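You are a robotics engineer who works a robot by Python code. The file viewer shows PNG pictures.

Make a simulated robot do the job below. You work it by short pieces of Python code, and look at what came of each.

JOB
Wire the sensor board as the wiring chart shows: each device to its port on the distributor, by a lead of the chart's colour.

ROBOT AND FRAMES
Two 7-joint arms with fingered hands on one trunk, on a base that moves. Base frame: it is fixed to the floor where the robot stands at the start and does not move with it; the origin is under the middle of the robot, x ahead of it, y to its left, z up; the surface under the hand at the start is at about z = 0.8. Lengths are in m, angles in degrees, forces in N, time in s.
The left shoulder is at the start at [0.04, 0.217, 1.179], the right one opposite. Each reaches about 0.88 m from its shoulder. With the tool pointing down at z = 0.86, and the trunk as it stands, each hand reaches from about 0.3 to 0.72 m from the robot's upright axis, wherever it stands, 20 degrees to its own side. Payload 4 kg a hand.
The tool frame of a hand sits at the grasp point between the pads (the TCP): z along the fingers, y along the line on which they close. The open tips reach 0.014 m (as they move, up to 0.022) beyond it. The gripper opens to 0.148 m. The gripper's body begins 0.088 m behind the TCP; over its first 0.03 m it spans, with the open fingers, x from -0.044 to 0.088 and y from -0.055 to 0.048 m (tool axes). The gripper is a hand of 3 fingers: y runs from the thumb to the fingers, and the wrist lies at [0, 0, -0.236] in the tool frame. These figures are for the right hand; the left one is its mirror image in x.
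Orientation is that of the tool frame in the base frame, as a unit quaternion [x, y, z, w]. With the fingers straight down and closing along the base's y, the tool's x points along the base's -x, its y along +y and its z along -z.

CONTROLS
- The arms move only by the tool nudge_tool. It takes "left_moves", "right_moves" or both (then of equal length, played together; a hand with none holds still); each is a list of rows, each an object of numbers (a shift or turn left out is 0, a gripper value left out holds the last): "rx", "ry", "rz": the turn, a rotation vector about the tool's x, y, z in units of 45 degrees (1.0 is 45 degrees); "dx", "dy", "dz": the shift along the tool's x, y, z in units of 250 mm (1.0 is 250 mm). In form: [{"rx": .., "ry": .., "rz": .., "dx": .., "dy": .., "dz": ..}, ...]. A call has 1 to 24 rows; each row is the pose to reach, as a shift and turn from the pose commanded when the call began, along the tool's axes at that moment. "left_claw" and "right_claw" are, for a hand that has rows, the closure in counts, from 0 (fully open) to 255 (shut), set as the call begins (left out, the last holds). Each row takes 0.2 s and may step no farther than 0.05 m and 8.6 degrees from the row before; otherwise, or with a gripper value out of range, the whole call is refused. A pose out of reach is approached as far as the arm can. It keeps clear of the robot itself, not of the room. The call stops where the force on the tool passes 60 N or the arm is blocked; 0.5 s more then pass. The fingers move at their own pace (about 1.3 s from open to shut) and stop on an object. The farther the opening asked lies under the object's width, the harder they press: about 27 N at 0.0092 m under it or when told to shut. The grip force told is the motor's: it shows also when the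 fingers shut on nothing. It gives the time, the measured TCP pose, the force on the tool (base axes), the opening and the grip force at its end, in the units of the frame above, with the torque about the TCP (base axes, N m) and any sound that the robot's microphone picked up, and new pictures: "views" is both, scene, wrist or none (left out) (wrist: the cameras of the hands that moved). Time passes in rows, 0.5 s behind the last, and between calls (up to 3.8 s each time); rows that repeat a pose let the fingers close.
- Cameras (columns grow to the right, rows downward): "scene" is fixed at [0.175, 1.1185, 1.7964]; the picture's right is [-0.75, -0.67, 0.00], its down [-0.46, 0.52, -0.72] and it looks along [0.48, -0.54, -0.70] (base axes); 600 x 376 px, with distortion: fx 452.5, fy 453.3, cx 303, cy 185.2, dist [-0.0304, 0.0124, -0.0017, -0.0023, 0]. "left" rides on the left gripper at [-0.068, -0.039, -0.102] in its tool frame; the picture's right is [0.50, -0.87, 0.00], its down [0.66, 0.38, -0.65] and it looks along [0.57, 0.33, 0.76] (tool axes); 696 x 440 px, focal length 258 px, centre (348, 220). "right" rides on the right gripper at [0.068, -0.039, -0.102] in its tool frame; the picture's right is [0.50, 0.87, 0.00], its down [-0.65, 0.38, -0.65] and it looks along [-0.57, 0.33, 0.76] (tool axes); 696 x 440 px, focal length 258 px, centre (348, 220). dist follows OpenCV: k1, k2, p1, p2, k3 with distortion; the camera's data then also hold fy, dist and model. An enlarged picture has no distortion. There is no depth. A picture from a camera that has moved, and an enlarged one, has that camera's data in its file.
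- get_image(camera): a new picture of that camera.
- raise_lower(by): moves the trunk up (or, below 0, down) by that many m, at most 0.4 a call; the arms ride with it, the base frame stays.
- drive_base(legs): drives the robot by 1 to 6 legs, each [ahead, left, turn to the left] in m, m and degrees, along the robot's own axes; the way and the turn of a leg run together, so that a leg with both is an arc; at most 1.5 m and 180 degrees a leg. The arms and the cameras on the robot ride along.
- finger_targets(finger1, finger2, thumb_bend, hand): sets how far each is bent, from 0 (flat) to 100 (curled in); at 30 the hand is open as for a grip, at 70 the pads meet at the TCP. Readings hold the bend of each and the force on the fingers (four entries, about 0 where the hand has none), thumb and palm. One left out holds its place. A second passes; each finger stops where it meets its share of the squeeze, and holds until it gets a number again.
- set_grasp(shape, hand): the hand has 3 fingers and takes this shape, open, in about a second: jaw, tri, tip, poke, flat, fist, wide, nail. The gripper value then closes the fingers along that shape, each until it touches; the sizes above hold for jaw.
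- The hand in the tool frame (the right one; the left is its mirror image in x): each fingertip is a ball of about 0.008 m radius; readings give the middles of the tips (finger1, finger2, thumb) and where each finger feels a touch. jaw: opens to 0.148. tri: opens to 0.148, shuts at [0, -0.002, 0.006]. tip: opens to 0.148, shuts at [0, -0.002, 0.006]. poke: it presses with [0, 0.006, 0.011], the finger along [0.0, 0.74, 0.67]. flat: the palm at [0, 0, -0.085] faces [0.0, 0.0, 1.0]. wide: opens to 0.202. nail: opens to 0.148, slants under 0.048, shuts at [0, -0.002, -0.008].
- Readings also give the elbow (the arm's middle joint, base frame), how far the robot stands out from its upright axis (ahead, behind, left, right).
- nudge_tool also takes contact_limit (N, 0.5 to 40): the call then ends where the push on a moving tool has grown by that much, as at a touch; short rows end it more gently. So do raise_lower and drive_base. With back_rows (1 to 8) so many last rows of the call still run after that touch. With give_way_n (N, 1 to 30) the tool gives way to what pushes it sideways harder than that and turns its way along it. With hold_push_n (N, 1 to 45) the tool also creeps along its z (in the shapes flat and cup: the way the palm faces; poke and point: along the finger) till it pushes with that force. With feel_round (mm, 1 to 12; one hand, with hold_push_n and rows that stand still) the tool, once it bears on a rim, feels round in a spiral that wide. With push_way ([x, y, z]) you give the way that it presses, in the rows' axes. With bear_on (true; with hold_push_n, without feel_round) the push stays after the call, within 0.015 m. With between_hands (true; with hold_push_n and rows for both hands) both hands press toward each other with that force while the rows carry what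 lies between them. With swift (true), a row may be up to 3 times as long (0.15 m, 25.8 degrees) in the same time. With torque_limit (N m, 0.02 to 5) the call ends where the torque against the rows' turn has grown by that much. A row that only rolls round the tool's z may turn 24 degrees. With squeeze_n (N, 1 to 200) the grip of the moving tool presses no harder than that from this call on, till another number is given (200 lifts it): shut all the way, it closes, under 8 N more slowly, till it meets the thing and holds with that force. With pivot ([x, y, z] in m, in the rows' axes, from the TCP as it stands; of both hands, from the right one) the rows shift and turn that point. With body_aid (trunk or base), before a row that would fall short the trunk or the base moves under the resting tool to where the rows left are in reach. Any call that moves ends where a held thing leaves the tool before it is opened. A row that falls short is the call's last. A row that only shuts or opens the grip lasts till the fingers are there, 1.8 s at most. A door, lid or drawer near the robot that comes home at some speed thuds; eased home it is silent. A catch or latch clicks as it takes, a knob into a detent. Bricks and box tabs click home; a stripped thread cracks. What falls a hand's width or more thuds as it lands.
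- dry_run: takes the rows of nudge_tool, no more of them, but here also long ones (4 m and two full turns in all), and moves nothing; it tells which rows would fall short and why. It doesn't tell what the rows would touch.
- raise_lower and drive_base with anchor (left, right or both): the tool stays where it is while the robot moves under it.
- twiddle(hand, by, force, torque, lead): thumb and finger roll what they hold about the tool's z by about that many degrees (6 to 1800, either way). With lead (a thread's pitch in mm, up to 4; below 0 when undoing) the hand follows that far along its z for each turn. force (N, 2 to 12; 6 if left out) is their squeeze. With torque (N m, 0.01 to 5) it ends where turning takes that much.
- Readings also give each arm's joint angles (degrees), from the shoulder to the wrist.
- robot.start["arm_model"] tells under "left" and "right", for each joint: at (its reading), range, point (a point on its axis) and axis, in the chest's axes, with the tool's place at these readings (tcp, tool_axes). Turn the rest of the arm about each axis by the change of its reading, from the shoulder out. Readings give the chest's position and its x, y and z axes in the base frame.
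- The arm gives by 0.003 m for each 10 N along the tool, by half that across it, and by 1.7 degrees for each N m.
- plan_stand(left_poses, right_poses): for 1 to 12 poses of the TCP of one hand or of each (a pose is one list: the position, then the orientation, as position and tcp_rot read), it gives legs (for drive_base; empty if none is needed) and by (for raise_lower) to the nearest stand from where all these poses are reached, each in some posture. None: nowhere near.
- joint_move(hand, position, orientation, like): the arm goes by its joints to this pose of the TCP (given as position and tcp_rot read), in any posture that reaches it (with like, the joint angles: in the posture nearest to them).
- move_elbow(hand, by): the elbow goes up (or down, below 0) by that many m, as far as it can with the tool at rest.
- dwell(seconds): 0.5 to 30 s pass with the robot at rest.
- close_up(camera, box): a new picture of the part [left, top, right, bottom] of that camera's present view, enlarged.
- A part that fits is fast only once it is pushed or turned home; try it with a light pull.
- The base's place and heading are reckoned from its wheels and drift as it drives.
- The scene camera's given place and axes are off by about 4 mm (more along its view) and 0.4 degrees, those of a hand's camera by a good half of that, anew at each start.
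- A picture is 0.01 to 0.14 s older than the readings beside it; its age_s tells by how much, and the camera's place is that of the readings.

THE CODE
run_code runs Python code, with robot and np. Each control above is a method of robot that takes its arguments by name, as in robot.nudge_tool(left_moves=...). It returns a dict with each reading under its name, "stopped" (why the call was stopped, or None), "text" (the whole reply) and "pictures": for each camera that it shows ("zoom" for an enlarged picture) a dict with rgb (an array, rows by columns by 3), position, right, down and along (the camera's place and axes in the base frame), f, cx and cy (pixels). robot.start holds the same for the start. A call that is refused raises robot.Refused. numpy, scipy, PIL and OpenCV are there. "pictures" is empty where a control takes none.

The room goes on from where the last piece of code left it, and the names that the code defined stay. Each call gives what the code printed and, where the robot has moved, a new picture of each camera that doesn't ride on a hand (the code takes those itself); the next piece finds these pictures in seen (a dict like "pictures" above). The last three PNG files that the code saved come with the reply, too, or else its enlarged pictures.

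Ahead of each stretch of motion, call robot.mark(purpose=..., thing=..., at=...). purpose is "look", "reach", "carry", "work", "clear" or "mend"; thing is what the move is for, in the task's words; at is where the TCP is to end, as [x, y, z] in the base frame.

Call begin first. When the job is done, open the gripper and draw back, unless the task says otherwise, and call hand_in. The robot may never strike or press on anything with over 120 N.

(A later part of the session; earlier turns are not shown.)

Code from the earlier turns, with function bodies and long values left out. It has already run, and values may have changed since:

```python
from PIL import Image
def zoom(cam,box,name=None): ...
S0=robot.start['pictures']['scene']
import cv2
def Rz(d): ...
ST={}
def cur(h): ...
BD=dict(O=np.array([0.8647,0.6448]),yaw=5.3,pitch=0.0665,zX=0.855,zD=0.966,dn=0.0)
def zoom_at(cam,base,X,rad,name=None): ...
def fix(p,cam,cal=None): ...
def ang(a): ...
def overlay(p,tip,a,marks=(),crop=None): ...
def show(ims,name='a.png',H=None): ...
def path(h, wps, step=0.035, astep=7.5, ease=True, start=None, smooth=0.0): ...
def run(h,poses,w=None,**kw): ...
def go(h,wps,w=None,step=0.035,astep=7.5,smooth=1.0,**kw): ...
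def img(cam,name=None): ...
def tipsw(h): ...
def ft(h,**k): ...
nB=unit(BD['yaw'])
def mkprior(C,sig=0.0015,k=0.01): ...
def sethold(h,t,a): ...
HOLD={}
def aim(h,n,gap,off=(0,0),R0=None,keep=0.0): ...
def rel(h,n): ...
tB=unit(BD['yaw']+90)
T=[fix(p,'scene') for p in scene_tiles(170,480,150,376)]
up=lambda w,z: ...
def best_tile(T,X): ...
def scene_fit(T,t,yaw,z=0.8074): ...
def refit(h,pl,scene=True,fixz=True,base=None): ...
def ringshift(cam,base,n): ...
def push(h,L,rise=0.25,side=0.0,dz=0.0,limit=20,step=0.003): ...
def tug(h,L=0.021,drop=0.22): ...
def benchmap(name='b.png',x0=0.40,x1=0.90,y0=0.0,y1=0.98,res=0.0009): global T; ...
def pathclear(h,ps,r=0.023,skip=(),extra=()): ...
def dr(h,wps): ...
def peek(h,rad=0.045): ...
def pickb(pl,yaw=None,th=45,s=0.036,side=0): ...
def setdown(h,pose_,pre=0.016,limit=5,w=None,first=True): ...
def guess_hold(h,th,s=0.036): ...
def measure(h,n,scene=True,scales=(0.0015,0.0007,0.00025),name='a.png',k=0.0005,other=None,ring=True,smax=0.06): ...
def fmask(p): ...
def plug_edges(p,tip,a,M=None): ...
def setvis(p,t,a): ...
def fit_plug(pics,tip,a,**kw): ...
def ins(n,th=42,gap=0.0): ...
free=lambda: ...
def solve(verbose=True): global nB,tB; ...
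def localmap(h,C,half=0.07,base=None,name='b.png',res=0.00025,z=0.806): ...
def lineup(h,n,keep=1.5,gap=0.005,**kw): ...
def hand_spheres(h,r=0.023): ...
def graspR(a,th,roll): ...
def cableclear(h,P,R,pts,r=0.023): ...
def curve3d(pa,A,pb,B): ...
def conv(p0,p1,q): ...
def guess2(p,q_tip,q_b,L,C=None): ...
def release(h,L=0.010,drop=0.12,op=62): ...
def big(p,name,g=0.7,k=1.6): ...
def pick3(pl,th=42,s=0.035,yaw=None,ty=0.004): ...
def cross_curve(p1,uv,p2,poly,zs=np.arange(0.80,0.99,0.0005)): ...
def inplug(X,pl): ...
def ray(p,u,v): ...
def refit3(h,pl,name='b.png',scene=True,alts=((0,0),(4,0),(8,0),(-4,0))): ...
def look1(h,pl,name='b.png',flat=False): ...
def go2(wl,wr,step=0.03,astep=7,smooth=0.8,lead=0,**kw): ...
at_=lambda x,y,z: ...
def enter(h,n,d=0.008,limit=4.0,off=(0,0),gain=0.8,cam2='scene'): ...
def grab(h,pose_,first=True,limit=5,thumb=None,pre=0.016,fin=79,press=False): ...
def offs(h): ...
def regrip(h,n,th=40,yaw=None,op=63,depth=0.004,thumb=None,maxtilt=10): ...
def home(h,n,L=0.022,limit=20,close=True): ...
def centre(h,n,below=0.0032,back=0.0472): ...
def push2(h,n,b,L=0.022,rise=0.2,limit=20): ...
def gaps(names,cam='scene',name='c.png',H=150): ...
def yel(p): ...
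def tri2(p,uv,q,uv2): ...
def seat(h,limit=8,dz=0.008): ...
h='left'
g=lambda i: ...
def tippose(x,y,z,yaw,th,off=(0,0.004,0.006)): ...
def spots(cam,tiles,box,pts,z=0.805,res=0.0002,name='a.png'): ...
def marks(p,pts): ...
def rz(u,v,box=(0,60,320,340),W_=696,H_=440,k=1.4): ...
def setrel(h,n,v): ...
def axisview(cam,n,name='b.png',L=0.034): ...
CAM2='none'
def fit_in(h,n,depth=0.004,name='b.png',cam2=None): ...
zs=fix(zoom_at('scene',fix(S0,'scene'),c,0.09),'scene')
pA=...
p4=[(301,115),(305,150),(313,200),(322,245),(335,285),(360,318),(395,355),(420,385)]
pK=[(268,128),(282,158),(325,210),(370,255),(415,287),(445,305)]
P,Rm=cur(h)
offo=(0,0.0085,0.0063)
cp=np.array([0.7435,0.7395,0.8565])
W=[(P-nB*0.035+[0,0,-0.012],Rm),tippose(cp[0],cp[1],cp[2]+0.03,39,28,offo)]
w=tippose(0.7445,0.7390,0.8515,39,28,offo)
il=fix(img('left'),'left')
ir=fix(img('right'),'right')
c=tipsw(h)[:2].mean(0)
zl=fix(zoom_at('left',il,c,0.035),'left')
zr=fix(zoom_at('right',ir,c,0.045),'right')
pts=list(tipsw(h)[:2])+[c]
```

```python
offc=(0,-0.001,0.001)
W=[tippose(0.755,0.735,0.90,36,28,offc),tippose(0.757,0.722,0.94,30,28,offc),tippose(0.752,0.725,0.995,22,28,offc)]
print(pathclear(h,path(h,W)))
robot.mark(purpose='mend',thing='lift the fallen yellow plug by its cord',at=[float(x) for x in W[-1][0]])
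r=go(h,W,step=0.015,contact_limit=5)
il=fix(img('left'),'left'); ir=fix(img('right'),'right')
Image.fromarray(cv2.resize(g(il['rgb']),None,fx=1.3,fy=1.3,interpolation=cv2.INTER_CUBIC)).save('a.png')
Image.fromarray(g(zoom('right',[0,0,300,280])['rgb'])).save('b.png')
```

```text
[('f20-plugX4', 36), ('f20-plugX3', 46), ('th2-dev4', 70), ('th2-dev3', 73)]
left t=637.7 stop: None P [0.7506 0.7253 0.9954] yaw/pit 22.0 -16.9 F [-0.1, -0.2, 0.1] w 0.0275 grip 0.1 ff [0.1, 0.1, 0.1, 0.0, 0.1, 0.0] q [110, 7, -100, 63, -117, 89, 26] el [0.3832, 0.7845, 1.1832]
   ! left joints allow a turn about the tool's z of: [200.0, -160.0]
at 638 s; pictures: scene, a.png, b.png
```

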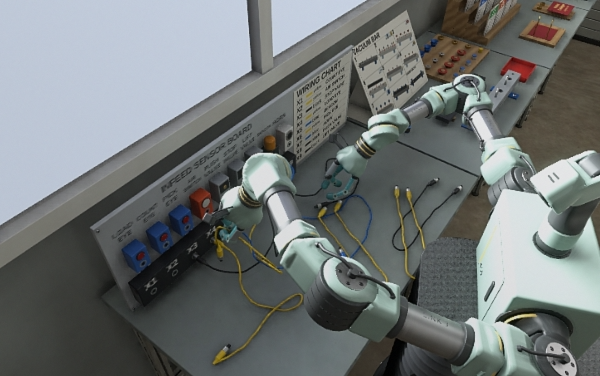

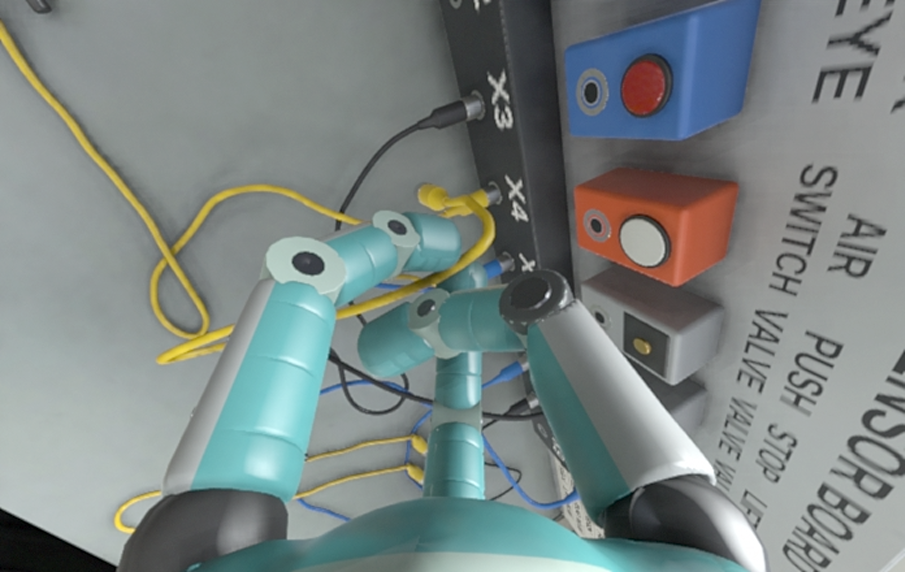

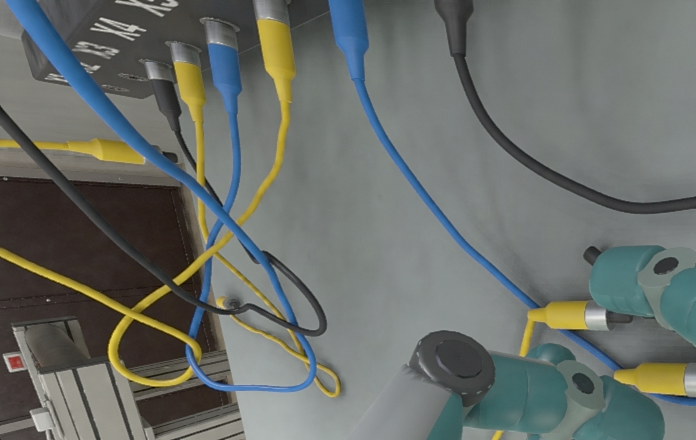

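```python
W=[tippose(0.725,0.765,1.0,18,30,offc),tippose(0.722,0.815,0.975,12,32,offc),tippose(0.718,0.818,0.930,10,32,offc),tippose(0.685,0.818,0.885,10,32,offc),tippose(0.625,0.812,0.826,10,32,offc)]
dr(h,W)
robot.mark(purpose='mend',thing='lay the fallen yellow plug on the clear bench',at=[float(x) for x in W[-1][0]])
r=go(h,W,step=0.018,smooth=0.8)
Image.fromarray(cv2.resize(g(img('left')['rgb']),None,fx=1.3,fy=1.3,interpolation=cv2.INTER_CUBIC)).save('a.png')
benchmap('b.png',0.55,0.88,0.62,0.95,0.0005)
```

```text
every row is in reach
left t=642.4 stop: None P [0.6239 0.8096 0.8253] yaw/pit 10.0 -13.2 F [0.9, 0.4, -0.4] w 0.027 grip 0.0 ff [0.0, 0.1, 0.0, 0.1, 0.0, 0.1] q [94, 38, -102, 104, -136, 71, 38] el [0.2645, 0.9358, 1.0769]
   ! left joints allow a turn about the tool's z of: [240.0, -160.0]
at 642 s; pictures: scene, a.png, b.png
```

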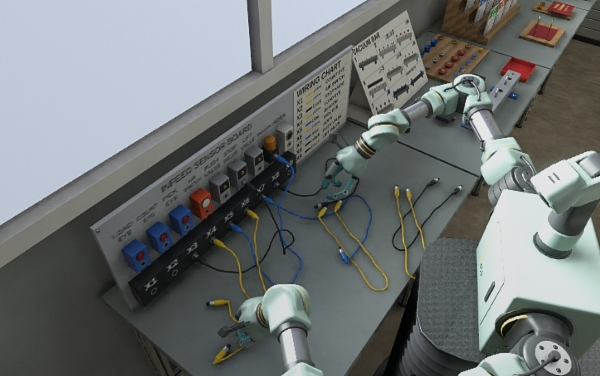

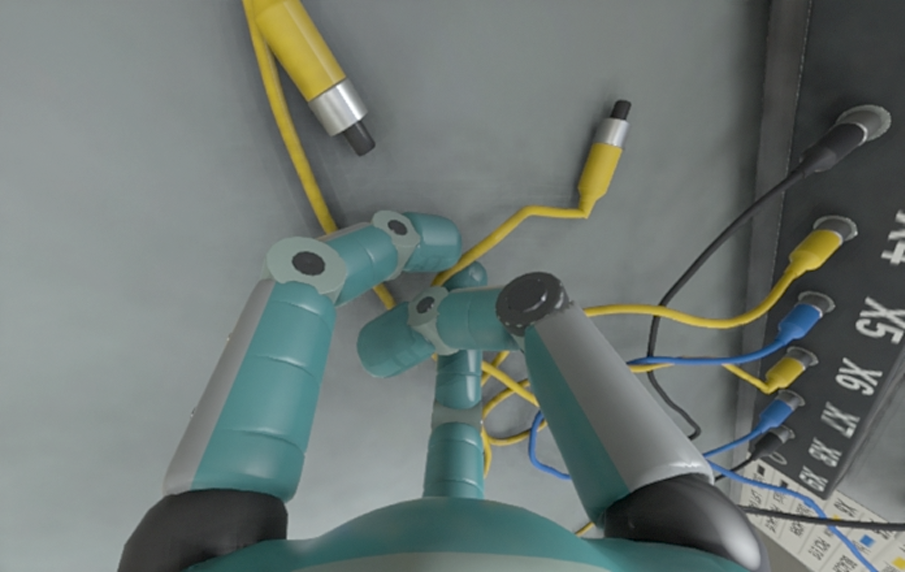

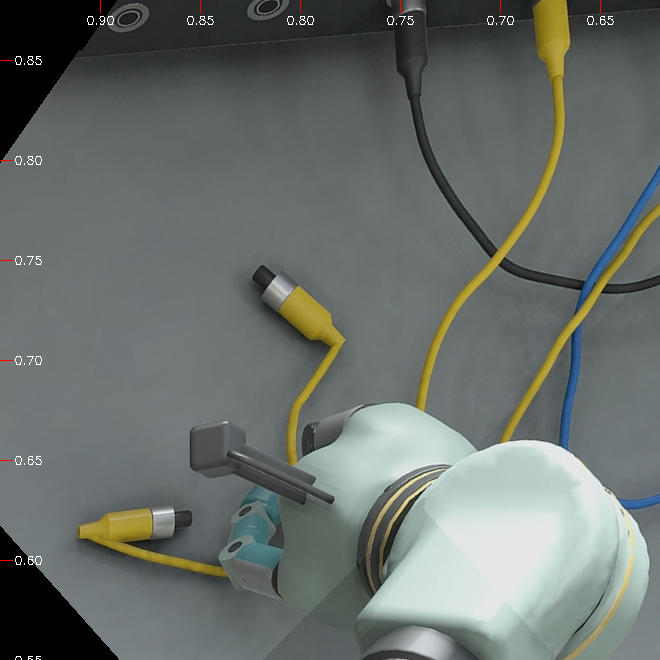

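```python
robot.mark(purpose='clear',thing='cord of the yellow lead from X6',at=[float(x) for x in cur(h)[0]])
ft(h,finger1=62,finger2=62)
benchmap('b.png',0.55,0.88,0.62,0.95,0.0005)
pl,im=scene_fit(T,(0.743,0.824),49)
pl,ims=refit(h,pl); show(ims+[g(img(h)['rgb'])],'a.png',H=300)
gp=pickb(pl,None,42,0.033)
P,Rm=cur(h)
W=[(P+[0.004,0.006,0.024],Rm),up(gp,0.035),up(gp,0.014)]
dr(h,W+[gp]); print(pathclear(h,path(h,W)))
```

```text
left t=643.5 P [0.6237 0.8097 0.8251] F [0.8, 0.8, -0.7] ff [0.0, 0.1, 0.1, 0.0, 0.1, 0.0] grip 0.2 tips [[-0.0196, 0.0118, 0.0062], [0.0194, 0.011, 0.0064], [-0.0001, 0.0247, -0.0313]] [62.0, 62.0, 98.0] z [0.8136 0.8139 0.8387] []
[0.7284 0.8358 0.8074] 42.2 0.6
plug [0.7285 0.8359 0.8074] yaw 42.2 score 0.96 moved [0.1 0.  0. ]
every row is in reach
[('f11-bench', 23), ('f21-bench', 23)]
at 643 s; pictures: scene, b.png, a.png
```

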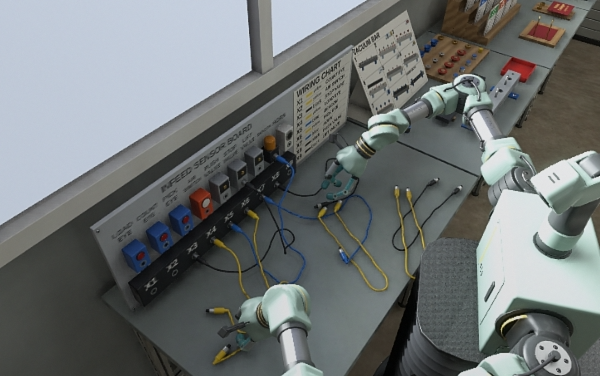

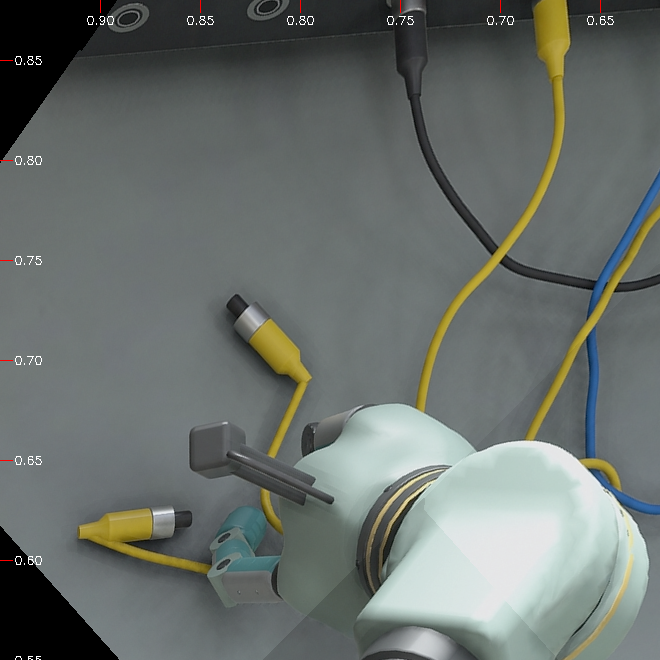

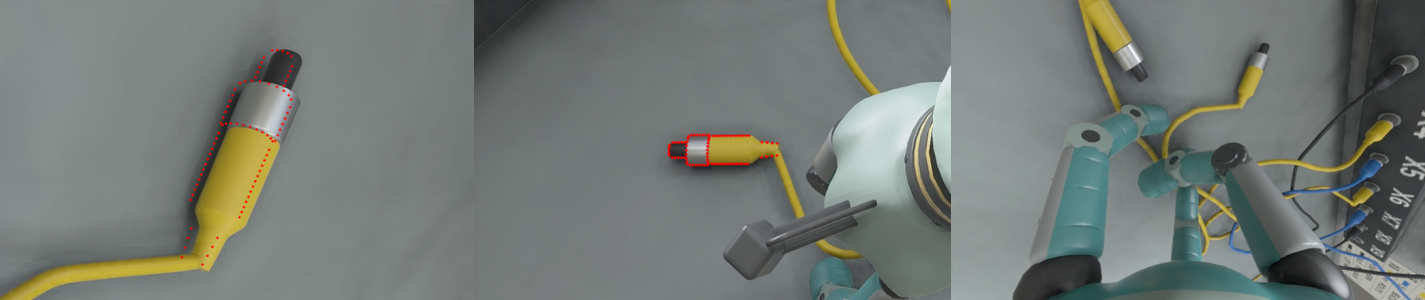

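```python
robot.mark(purpose='reach',thing='yellow plug of the lead from X6',at=[float(x) for x in gp[0]])
go(h,W,step=0.025,smooth=0.6)
pl,ims=refit(h,pl,scene=False); show(ims+[g(img(h)['rgb'])],'a.png',H=400)
print([inplug(X,pl).tolist() for X in tipsw(h)[:2]])
```

```text
left t=645.6 stop: None P [0.7058 0.8151 0.8324] yaw/pit 42.3 -2.9 F [0.0, 0.3, -0.4] w 0.027 grip 0.0 ff [0.0, 0.1, 0.0, 0.0, 0.0, 0.0] q [94, 18, -108, 87, -154, 86, 70] el [0.3621, 0.8568, 1.0862]
   ! left joints allow a turn about the tool's z of: [270.0, -110.0]
plug [0.729  0.8347 0.8074] yaw 42.7 score 0.54 moved [ 0.5 -1.2  0. ]
[[34.8, 20.9, 19.9], [34.3, -18.1, 20.3]]
at 646 s; pictures: scene, a.png
```

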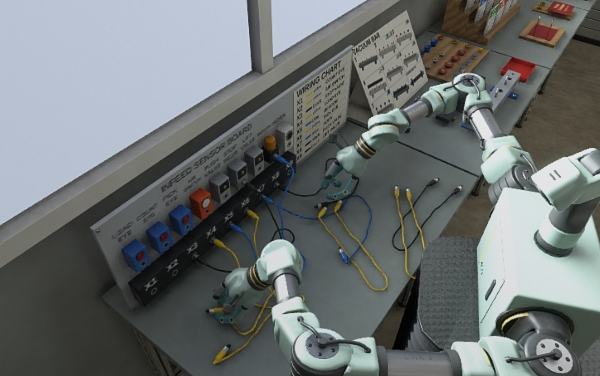

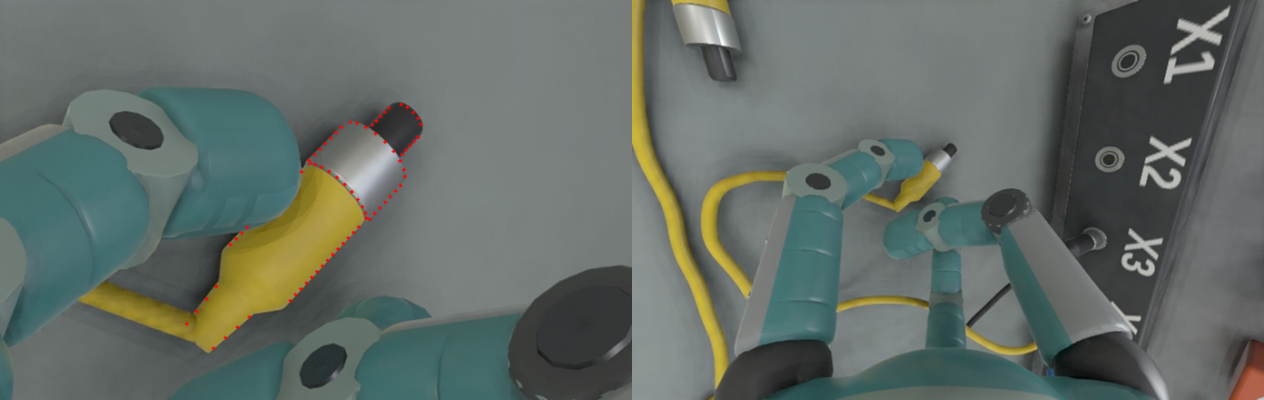

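```python
gp=pickb(pl,None,42,0.034)
ok=grab(h,gp,first=False,fin=82); print(ok)
if ok:
    seat(h)
    t,a=look1(h,pl,name='a.png'); sethold(h,t,a); offs(h)
```

```text
left t=647.9 stop: stopped in row 6 (left hand): the force on the tool changed by as much as was asked; the commanded pose now lies on the row's line, as far along as the tool got P [0.7058 0.8139 0.8218] yaw/pit 42.3 -2.7 F [0.4, 2.5, 5.9] w 0.0252 grip 3.4 ff [2.9, 3.0, 0.0, 0.1, 0.1, 0.0] q [94, 18, -110, 86, -154, 84, 73] el [0.3628, 0.8505, 1.0868]
   ! left_touch: [[-0.0143, 0.017, 0.0149], [0.0161, 0.0155, 0.0163], -]
   ! left joints allow a turn about the tool's z of: [270.0, -110.0]
   ! stopped in row 6 (left hand): the force on the tool changed by as much as was asked; the commanded pose now lies on the row's line, as far along as the tool got
   err [0.4 1.  3.6] [[-0.0187, 0.0132, 0.0065], [0.019, 0.013, 0.0071], [0.0004, 0.0248, -0.0285]] [0.8081 0.8078 0.8262]
left t=649.1 P [0.7055 0.8139 0.8195] F [-0.5, 0.6, 0.4] ff [2.2, 2.6, 0.1, 0.1, 0.0, 0.0] grip 2.8 tips [[-0.0132, 0.0032, 0.01], [0.014, 0.0042, 0.01], [0.0004, 0.0248, -0.0285]] [65.0, 65.0, 96.0] z [0.8099 0.8093 0.824 ] ['left_touch: [[-0.0088, 0.0042, 0.0101], [0.0073, 0.0059, 0.0123], -]']
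left t=650.0 P [0.7056 0.8141 0.8194] F [-0.1, -0.3, 0.1] ff [6.0, 5.7, 0.0, 0.0, 0.0, 0.0] grip 6.0 tips [[-0.0117, 0.0032, 0.0083], [0.0149, 0.0036, 0.0089], [0.0004, 0.0248, -0.0285]] [67.0, 66.0, 94.0] z [0.8111 0.8104 0.824 ] ['left_touch: [[-0.0075, 0.0045, 0.0075], [0.0076, 0.0036, 0.0098], -]']
True
left t=651.0 stop: None P [0.7056 0.8148 0.8173] yaw/pit 42.3 -2.8 F [-0.6, -0.4, 4.7] w 0.0294 grip 7.1 ff [6.9, 7.9, 0.0, 0.1, 0.0, 0.0] q [95, 17, -113, 86, -153, 82, 76] el [0.3645, 0.8485, 1.0863]
   ! left_touch: [[-0.0073, 0.0016, 0.0084], [0.0077, 0.003, 0.011], -]
   ! left joints allow a turn about the tool's z of: [270.0, -110.0]
    [[-0.0133, 0.002, 0.0084], [0.0127, 0.0021, 0.0088]] [0.8097 0.8094]
Traceback (most recent call last):
  File "code292", line 5, in <module>
    t,a=look1(h,pl,name='a.png'); sethold(h,t,a); offs(h)
        ~~~~~^^^^^^^^^^^^^^^^^^^
  File "code149", line 9, in look1
    t,a,s=best; print('plug',t,np.round(ang(a),1),'score %.2f'%s,'tips(s,lat,h)',[inplug(X,(t,a)).tolist() for X in tipsw(h)[:2]],'axis h %.1f'%((t-0.033*a)[2]*1000-800))
    ^^^^^
TypeError: cannot unpack non-iterable NoneType object
at 651 s; pictures: scene, 1818_zoom.png
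```

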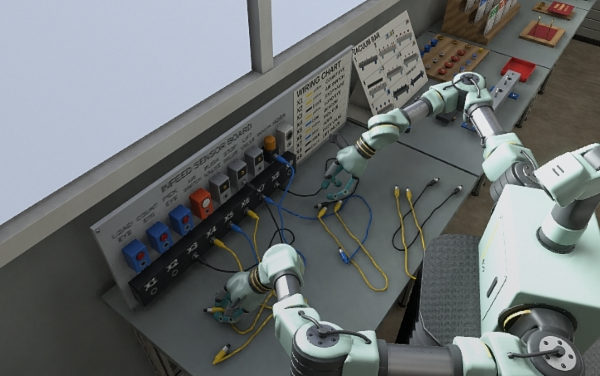

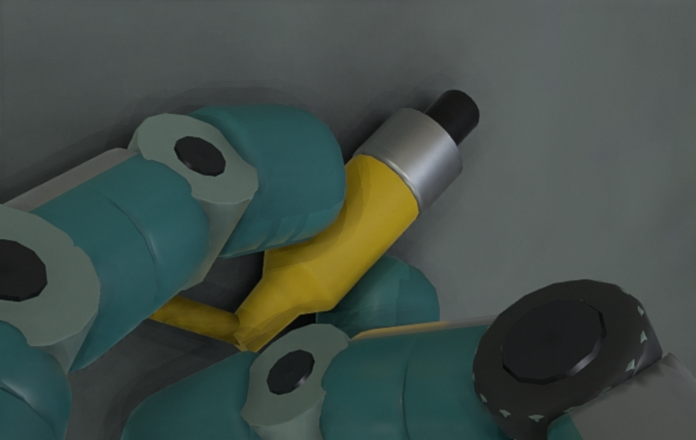

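```python
def hfit(h,name='a.png',ths=(42,36,48),ss=(0.033,0.037,0.029),extra=()):
    P,Rm=cur(h); tp=np.array(ST[h+'_fingertips']); C=P+Rm@((tp[0]+tp[1])/2+[0,0.001,0.001])
    base=fix(img(h),h); guess_hold(h,42,0.033); pz=fix(zoom_at(h,base,P+Rm@(HOLD[h][0]-0.022*HOLD[h][1]),0.034),h); best=None
    for th in ths:
        for s in ss:
            guess_hold(h,th,s); o=fit_plug([pz]+list(extra),P+Rm@HOLD[h][0],Rm@HOLD[h][1],flat=False,prior=mkprior(C,k=0.002),scales=(0.0012,0.0006,0.00025))
            if best is None or o[2]>best[2]: best=o
    t,a,s=best; sethold(h,t,a); print('nose',np.round(t,4),np.round(ang(a),1),'score %.2f'%s,'th %.0f'%np.degrees(np.arcsin(HOLD[h][1][2])),end=''); offs(h)
    if name: show([overlay(pz,t,a)],name,H=350)
    return t,a
t,a=hfit(h)
```

```text
nose [0.7321 0.8375 0.8088] [42.1  1.1] score 0.51 th 41   s 30.6 tips above axis 1.3
at 651 s; pictures: a.png
```

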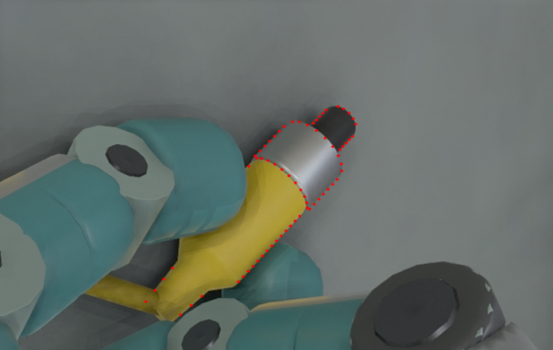

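```python
P,Rm=cur(h); w=aim(h,'D3',0.009,off=(0,0.003),keep=0)
W=[(P+[-0.003,0,0.04],Rm),(w[0]-nB*0.04+[0,0.01,-0.02],w[1]),w]
print(dr(h,W+[aim(h,'D3',-0.012)]),pathclear(h,path(h,W+[aim(h,'D3',-0.006)])))
robot.mark(purpose='carry',thing='yellow plug from X6 to the PICK EYE',at=[float(x) for x in w[0]])
go(h,W,step=0.02,astep=6,smooth=0.8)
measure(h,'D3',scene=False,scales=(0.0007,0.00025))
Image.fromarray(g(zoom('right',[0,0,300,280])['rgb'])).save('b.png')
```

```text
every row is in reach
True [('th2-dev3', 18), ('f20-dev3', 20), ('f11-bench', 28), ('f21-bench', 28)]
left t=653.9 stop: None P [0.7999 0.7664 0.9794] yaw/pit 5.6 -4.0 F [-0.9, 0.3, -0.5] w 0.0293 grip 6.1 ff [6.1, 6.0, 0.0, 0.0, 0.0, 0.0] q [103, 14, -99, 64, -116, 64, 18] el [0.3732, 0.8277, 1.1535]
   ! left_touch: [[-0.0074, 0.0033, 0.0075], [0.0083, 0.0042, 0.0097], -]
   ! left joints allow a turn about the tool's z of: [190.0, -180.0]
cam shift [-0.5  0.2 -0.5] was [-7.6  1.4  0.   0.5 -0.1] now (n,t,z,yaw,pitch) [-5.2  0.1 -0.8  0.9  2. ] score 0.52 s 33.5 pinch off [-0.1  2.9  1.2] th 39
at 654 s; pictures: scene, a.png, b.png
```

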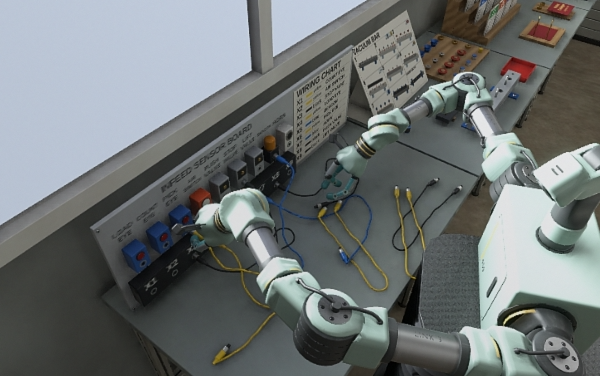

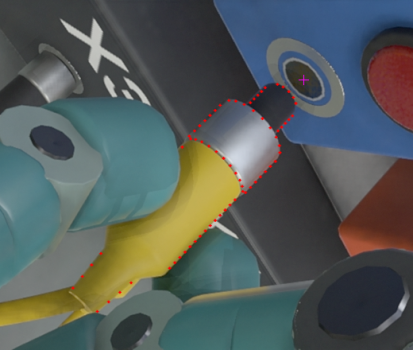

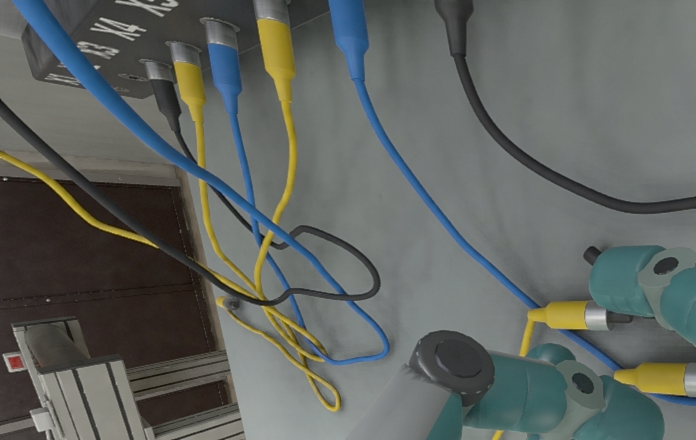

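```python
print(ST[h+'_fingertips'])
setrel(h,'D3',[-7.6,1.4,0,0.5,-0.1])
measure(h,'D3',scene=False,scales=(0.0007,0.00025),k=0.006)
axisview(h,'D3','b.png');
```

```text
[[-0.0133, 0.002, 0.0084], [0.0125, 0.0037, 0.0093], [0.0004, 0.0248, -0.0285]]
cam shift [-0.5  0.2 -0.5] was [-7.6  1.4  0.   0.5 -0.1] now (n,t,z,yaw,pitch) [-6.2  1.1  0.7  0.7  1.5] score 0.51 s 32.5 pinch off [-0.   1.7 -0.6] th 40
at 654 s; pictures: a.png, b.png
```

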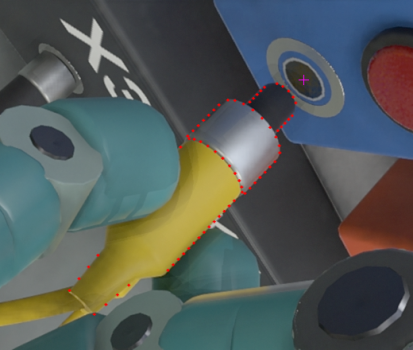

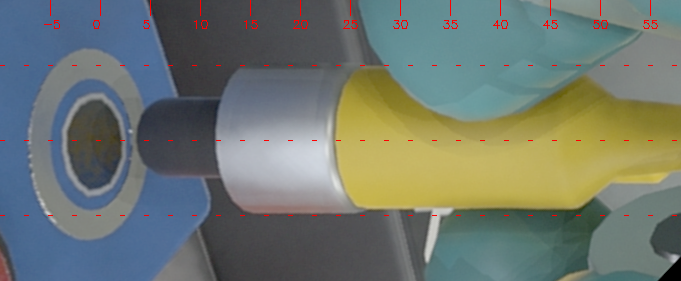

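```python
def enter2(h,n,d=0.0052,limit=3.0,off=(0,0),gain=0.9,cam2=None,st=0.0016):
    cam2=cam2 or CAM2
    P,Rm=cur(h); e=rel(h,n)[:3]/1000
    lat=tB*(off[0]-gain*e[1])+np.array([0,0,off[1]-gain*e[2]]); L_=d-e[0]
    pre=max(0,-e[0]-0.003); ss=([pre] if pre>0.001 else [])+list(np.linspace(pre,L_,int(np.ceil((L_-pre)/st))+1)[1:])
    r=run(h,[(P+lat+nB*s,Rm) for s in ss],contact_limit=limit)
    print('   rel',rel(h,n),'F',np.round(Rz(-BD['yaw'])@np.array(ST[h+'_force']),1),ST[h+'_fingertips'][:2])
    show([axisview(h,n,None),axisview(cam2,n,None)],H=230); return r
robot.mark(purpose='work',thing='yellow plug into the PICK EYE',at=[float(x) for x in cur(h)[0]+nB*0.011])
r=enter2(h,'D3',off=(0,0.0004))
t,a=fit_in(h,'D3')
```

```text
left t=655.9 stop: None P [0.8094 0.7652 0.9804] yaw/pit 5.2 -4.1 F [-2.3, 0.7, 0.0] w 0.0284 grip 6.0 ff [6.5, 6.4, 0.1, 0.0, 0.0, 0.1] q [102, 12, -99, 60, -114, 64, 14] el [0.3769, 0.8173, 1.1484]
   ! left_touch: [[-0.0067, 0.0043, 0.008], [0.0079, 0.004, 0.01], -]
   ! left joints allow a turn about the tool's z of: [190.0, -180.0]
   rel [ 3.1 -1.1  1.6  0.3  1.3] F [-2.2  0.9  0. ] [[-0.0118, 0.0031, 0.0085], [0.0132, 0.0044, 0.0092]]
D3 nose [ 4.3 -0.4  0.9] yaw,pitch [1.5 4.8] boot [-45.5  -1.7  -3.3] score 0.50
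at 656 s; pictures: scene, a.png, b.png
```

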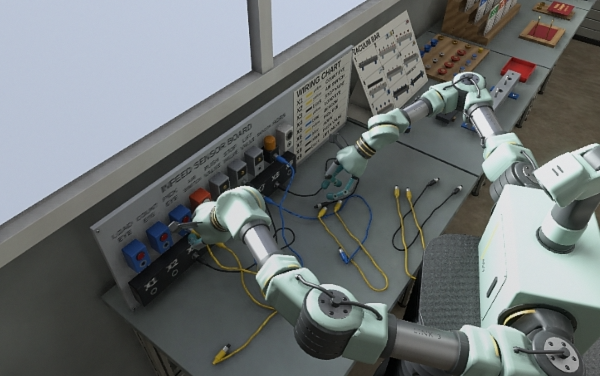

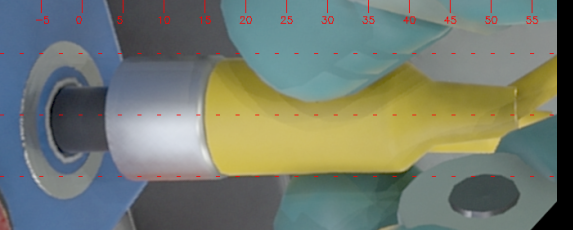

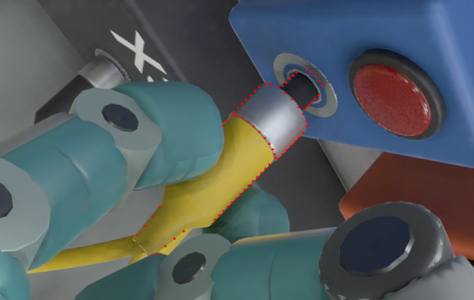

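```python
robot.mark(purpose='work',thing='yellow plug into the PICK EYE (grip behind the body)',at=[float(x) for x in cur(h)[0]-nB*0.018])
o=regrip(h,'D3',th=40,yaw=3)
if o is not None: print(centre(h,'D3'))
```

```text
left t=657.5 P [0.8086 0.7655 0.9795] F [0.5, -0.4, 0.6] ff [0.0, 0.1, 0.0, 0.0, 0.0, 0.0] grip 0.0 tips [[-0.0184, 0.0105, 0.0063], [0.0181, 0.01, 0.0061], [0.0004, 0.0248, -0.0285]] [63.0, 63.0, 96.0] z [0.9679 0.9683 0.9848] []
D3 nose [4.5 0.2 0.3] yaw,pitch [1.3 1.3] boot [-45.5  -1.   -0.8] score 0.23
left t=658.5 stop: None P [0.7954 0.7629 0.9747] yaw/pit 3.2 -4.7 F [0.2, -0.1, 0.3] w 0.0265 grip 0.1 ff [0.1, 0.0, 0.0, 0.0, 0.1, 0.0] q [102, 14, -98, 65, -114, 64, 14] el [0.371, 0.8329, 1.1486]
   ! left joints allow a turn about the tool's z of: [180.0, -180.0]
   tips(n,t,z) [[-50.5, 17.3, -7.2], [-51.3, -19.1, -6.5]]
D3 nose [ 2.1 -1.   0.2] yaw,pitch [-1.5 -1. ] boot [-47.9   0.2   1.1] score 0.20
D3 nose [ 2.1 -1.   0.2] yaw,pitch [-1.5 -1. ] boot [-47.9   0.2   1.1] score 0.20
   tips mid [-50.9  -0.9  -6.8] wanted shift [-1.6  1.1  4.7]
(array([-0.0016,  0.0011,  0.0047]), np.float64(0.0020536058381078613), np.float64(1.7946143655986337))
at 659 s; pictures: scene, a.png, b.png
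```

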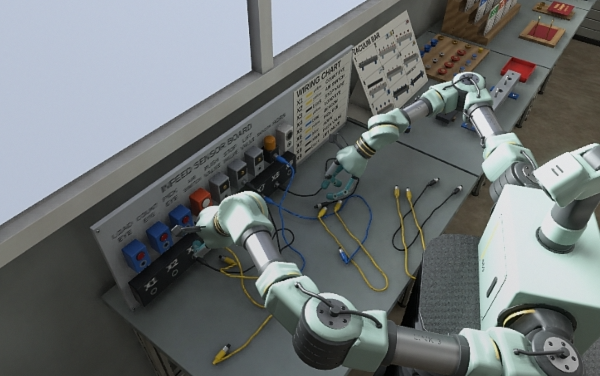

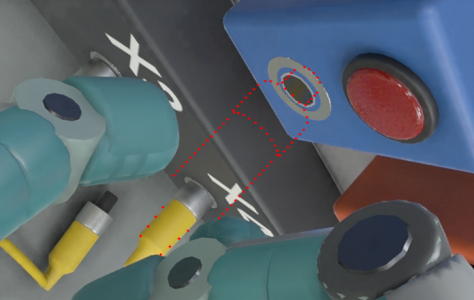

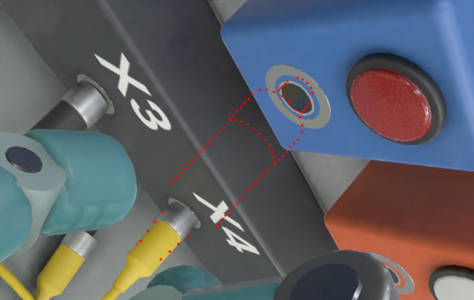

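```python
Image.fromarray(cv2.resize(g(img('left')['rgb']),None,fx=1.3,fy=1.3,interpolation=cv2.INTER_CUBIC)).save('a.png')
c=np.array([0.755,0.735,0.83]); ir=fix(img('right'),'right')
zs=fix(zoom_at('scene',fix(S0,'scene'),c,0.10),'scene'); zr=fix(zoom_at('right',ir,c,0.10),'right')
Image.fromarray(g(zs['rgb'])).save('b.png'); Image.fromarray(g(zr['rgb'])).save('c.png')
```

```text
at 659 s; pictures: a.png, b.png, c.png
```

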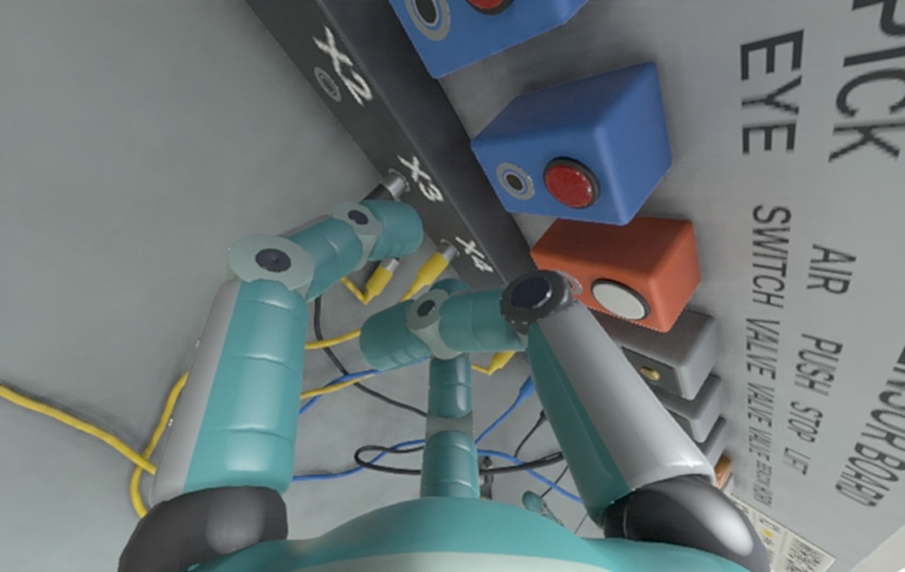

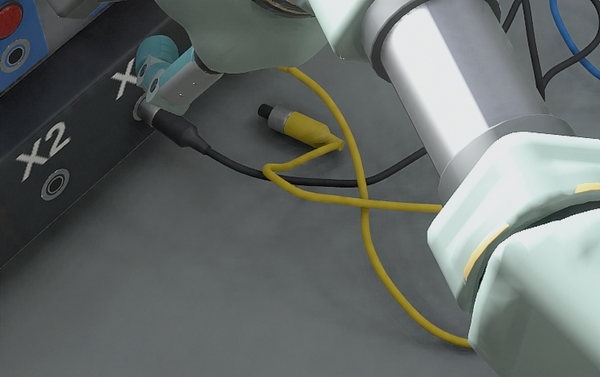

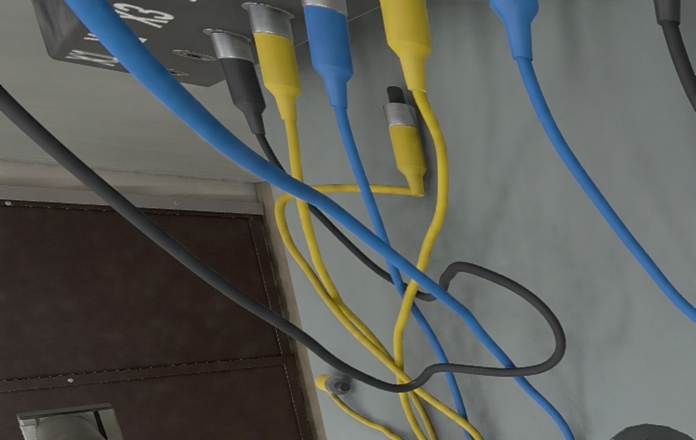

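```python
pA=[(410,190),(360,188),(320,188),(290,192),(281,205),(286,235),(305,270),(335,305),(370,345),(400,375),(440,405),(480,437)]
AR=[]
for uv in [(300,162),(280,167),(267,170),(275,181),(295,191),(320,198),(345,201),(365,203),(400,206),(435,208)]:
    d,X=cross_curve(zs,uv,zr,pA,zs=np.arange(0.80,0.90,0.0005)); print('Yb',uv,round(d,1),np.round(X,4)); AR.append(X)
p4=[(291,122),(295,160),(303,205),(315,255),(335,295),(360,322),(395,360),(420,420)]
for uv in [(298,74),(325,97),(348,133),(360,175),(366,225),(375,265)]:
    d,X=cross_curve(zs,uv,zr,p4,zs=np.arange(0.80,0.90,0.0005)); print('X4',uv,round(d,1),np.round(X,4))
pK=[(260,135),(275,162),(315,210),(355,248),(400,282),(430,297)]
for uv in [(210,152),(240,168),(270,177),(310,182),(350,183),(390,173)]:
    d,X=cross_curve(zs,uv,zr,pK,zs=np.arange(0.80,0.90,0.0005)); print('K',uv,round(d,1),np.round(X,4))
```

```text
Yb (300, 162) 0.4 [0.7748 0.7202 0.82  ]
Yb (280, 167) 0.4 [0.7569 0.7455 0.8585]
Yb (267, 170) 0.3 [0.7622 0.7505 0.856 ]
Yb (275, 181) 0.2 [0.7532 0.7525 0.8565]
Yb (295, 191) 0.8 [0.7407 0.7495 0.856 ]
Yb (320, 198) 0.7 [0.7285 0.7427 0.854 ]
Yb (345, 201) 0.5 [0.7186 0.7341 0.8515]
Yb (365, 203) 0.8 [0.7111 0.7267 0.849 ]
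Yb (400, 206) 0.7 [0.6984 0.7133 0.844 ]
Yb (435, 208) 0.5 [0.6858 0.6996 0.8395]
X4 (298, 74) 0.5 [0.795  0.6979 0.8615]
X4 (325, 97) 0.4 [0.7716 0.6989 0.862 ]
X4 (348, 133) 0.6 [0.7459 0.7058 0.859 ]
X4 (360, 175) 0.7 [0.7249 0.7172 0.8515]
X4 (366, 225) 0.3 [0.7057 0.7321 0.8395]
X4 (375, 265) 0.6 [0.6901 0.7414 0.8275]
K (210, 152) 0.6 [0.7942 0.7633 0.856 ]
K (240, 168) 0.9 [0.7775 0.7572 0.8505]
K (270, 177) 1.1 [0.7646 0.7479 0.8445]
K (310, 182) 0.9 [0.7498 0.7329 0.838 ]
K (350, 183) 0.5 [0.737  0.7157 0.831 ]
K (390, 173) 0.5 [0.7282 0.6941 0.826 ]
at 659 s; pictures: none, as the robot has not moved
```

```python
P,Rm=cur(h); w=tippose(0.7415,0.7495,0.8535,26,28,offc)
W=[(P-nB*0.03+[0,0,-0.015],Rm),up(w,0.045),w]
dr(h,W); print(pathclear(h,path(h,W)))
robot.mark(purpose='mend',thing='cord of the fallen yellow plug',at=[float(x) for x in w[0]])
go(h,W,step=0.018,smooth=0.6)
il=fix(img('left'),'left'); c=np.array([0.7415,0.7495,0.8535]); zl=fix(zoom_at('left',il,c,0.035),'left'); im0=marks(zl,[c]+list(tipsw(h)[:2]))
print(tipsw(h)[:2])
zr=fix(zoom_at('right',ir,c,0.045),'right')
show([im0,marks(zr,[c]+list(tipsw(h)[:2]))],'a.png',H=400)
```

```text
every row is in reach
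[('th1-plugX3', 47), ('f11-bench', 51), ('f20-plugX3', 52), ('th2-dev3', 53)]
left t=661.0 stop: None P [0.7405 0.7486 0.8547] yaw/pit 26.1 -16.9 F [0.1, -0.2, 0.0] w 0.0267 grip 0.0 ff [0.0, 0.0, 0.0, 0.0, 0.1, 0.0] q [98, 10, -107, 72, -125, 76, 44] el [0.3887, 0.8152, 1.1173]
   ! left joints allow a turn about the tool's z of: [220.0, -150.0]
[[0.7268 0.7625 0.8444]
 [0.743  0.7298 0.8444]]
at 661 s; pictures: scene, a.png
```

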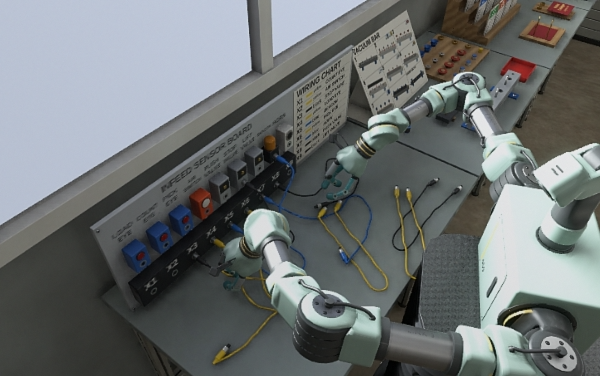

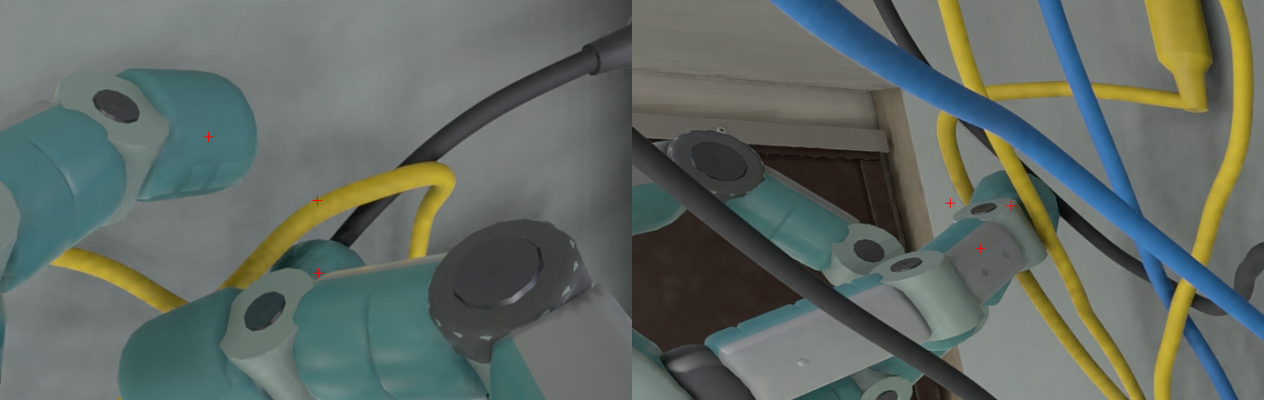

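```python
ft(h,finger1=78,finger2=78)
il=fix(img('left'),'left'); c=tipsw(h)[:2].mean(0)
zl=fix(zoom_at('left',il,c,0.035),'left'); zr=fix(zoom_at('right',ir,c,0.045),'right')
pts=list(tipsw(h)[:2])+[c]
show([marks(zl,pts),marks(zr,pts)],'a.png',H=400)
```

```text
left t=662.4 P [0.7406 0.7487 0.8546] F [-0.2, 1.0, -0.2] ff [0.0, 0.1, 0.0, 0.0, 0.1, 0.0] grip 0.2 tips [[-0.0094, -0.0004, 0.0015], [0.0066, 0.0002, 0.0017], [0.0001, 0.0248, -0.0312]] [72.0, 72.0, 97.0] z [0.8536 0.8529 0.8705] []
at 662 s; pictures: scene, a.png
```

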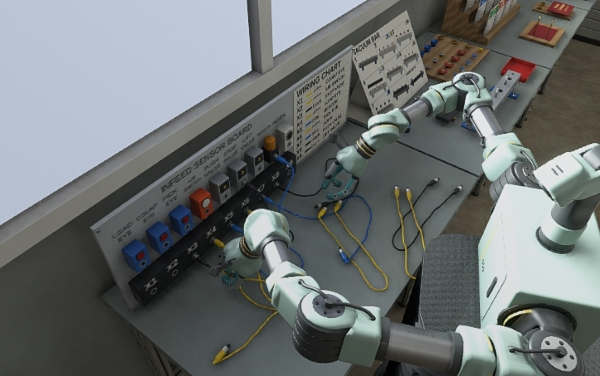

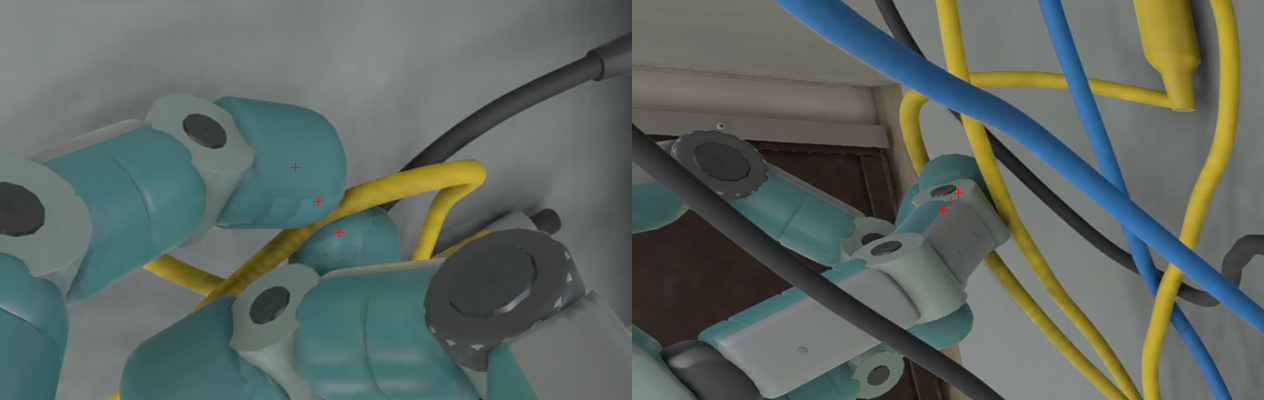

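```python
W=[tippose(0.748,0.738,0.895,26,28,offc),tippose(0.75,0.722,0.94,24,28,offc),tippose(0.742,0.728,1.0,18,28,offc)]
robot.mark(purpose='mend',thing='lift the fallen yellow plug by its cord',at=[float(x) for x in W[-1][0]])
r=go(h,W,step=0.012)
il=fix(img('left'),'left')
Image.fromarray(g(il['rgb'])).save('a.png')
Image.fromarray(g(zoom('right',[0,0,300,280])['rgb'])).save('b.png')
```

```text
left t=665.7 stop: None P [0.7418 0.7296 0.9983] yaw/pit 17.9 -17.3 F [-0.9, 0.0, 1.1] w 0.0261 grip 0.0 ff [0.0, 0.0, 0.0, 0.1, 0.0, 0.0] q [111, 10, -102, 68, -113, 84, 25] el [0.3724, 0.8015, 1.197]
   ! left joints allow a turn about the tool's z of: [200.0, -170.0]
at 667 s; pictures: scene, a.png, b.png
```

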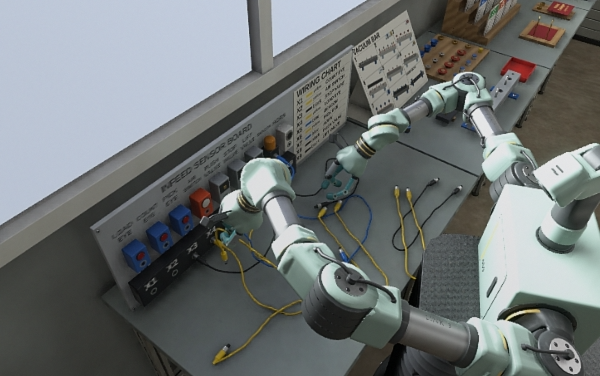

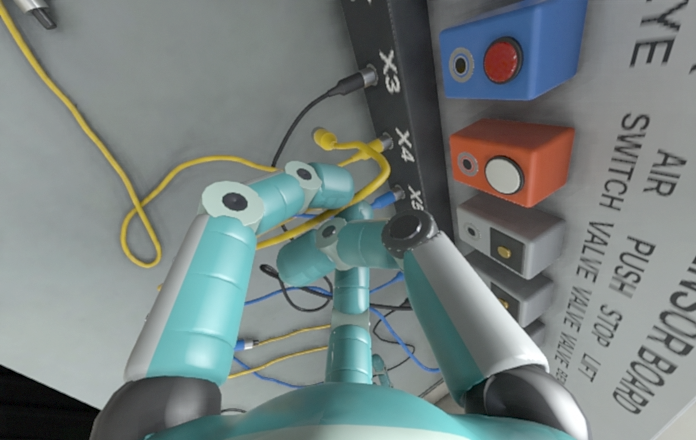

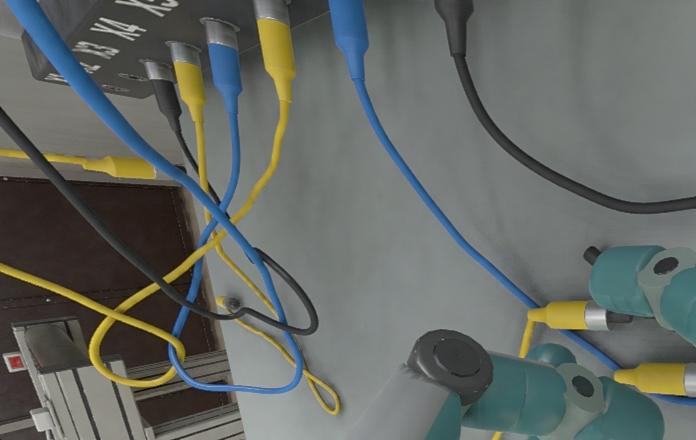

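```python
W=[tippose(0.725,0.765,1.005,16,30,offc),tippose(0.728,0.81,0.985,10,32,offc),tippose(0.724,0.815,0.938,8,32,offc),tippose(0.685,0.815,0.89,8,32,offc),tippose(0.625,0.812,0.83,8,32,offc),tippose(0.598,0.808,0.826,8,32,offc)]
dr(h,W)
robot.mark(purpose='mend',thing='lay the fallen yellow plug on the clear bench',at=[float(x) for x in W[-1][0]])
r=go(h,W,step=0.018,smooth=0.8)
Image.fromarray(g(img('left')['rgb'])).save('a.png')
benchmap('b.png',0.55,0.88,0.62,0.95,0.0006)
```

```text
every row is in reach
left t=674.1 stop: None P [0.5955 0.8069 0.8285] yaw/pit 8.2 -12.7 F [0.1, 0.2, -0.7] w 0.0271 grip 0.0 ff [0.0, 0.0, 0.1, 0.1, 0.0, 0.1] q [98, 41, -109, 110, -137, 66, 44] el [0.2452, 0.9418, 1.1021]
   ! left joints allow a turn about the tool's z of: [250.0, -160.0]
at 674 s; pictures: scene, a.png, b.png
```

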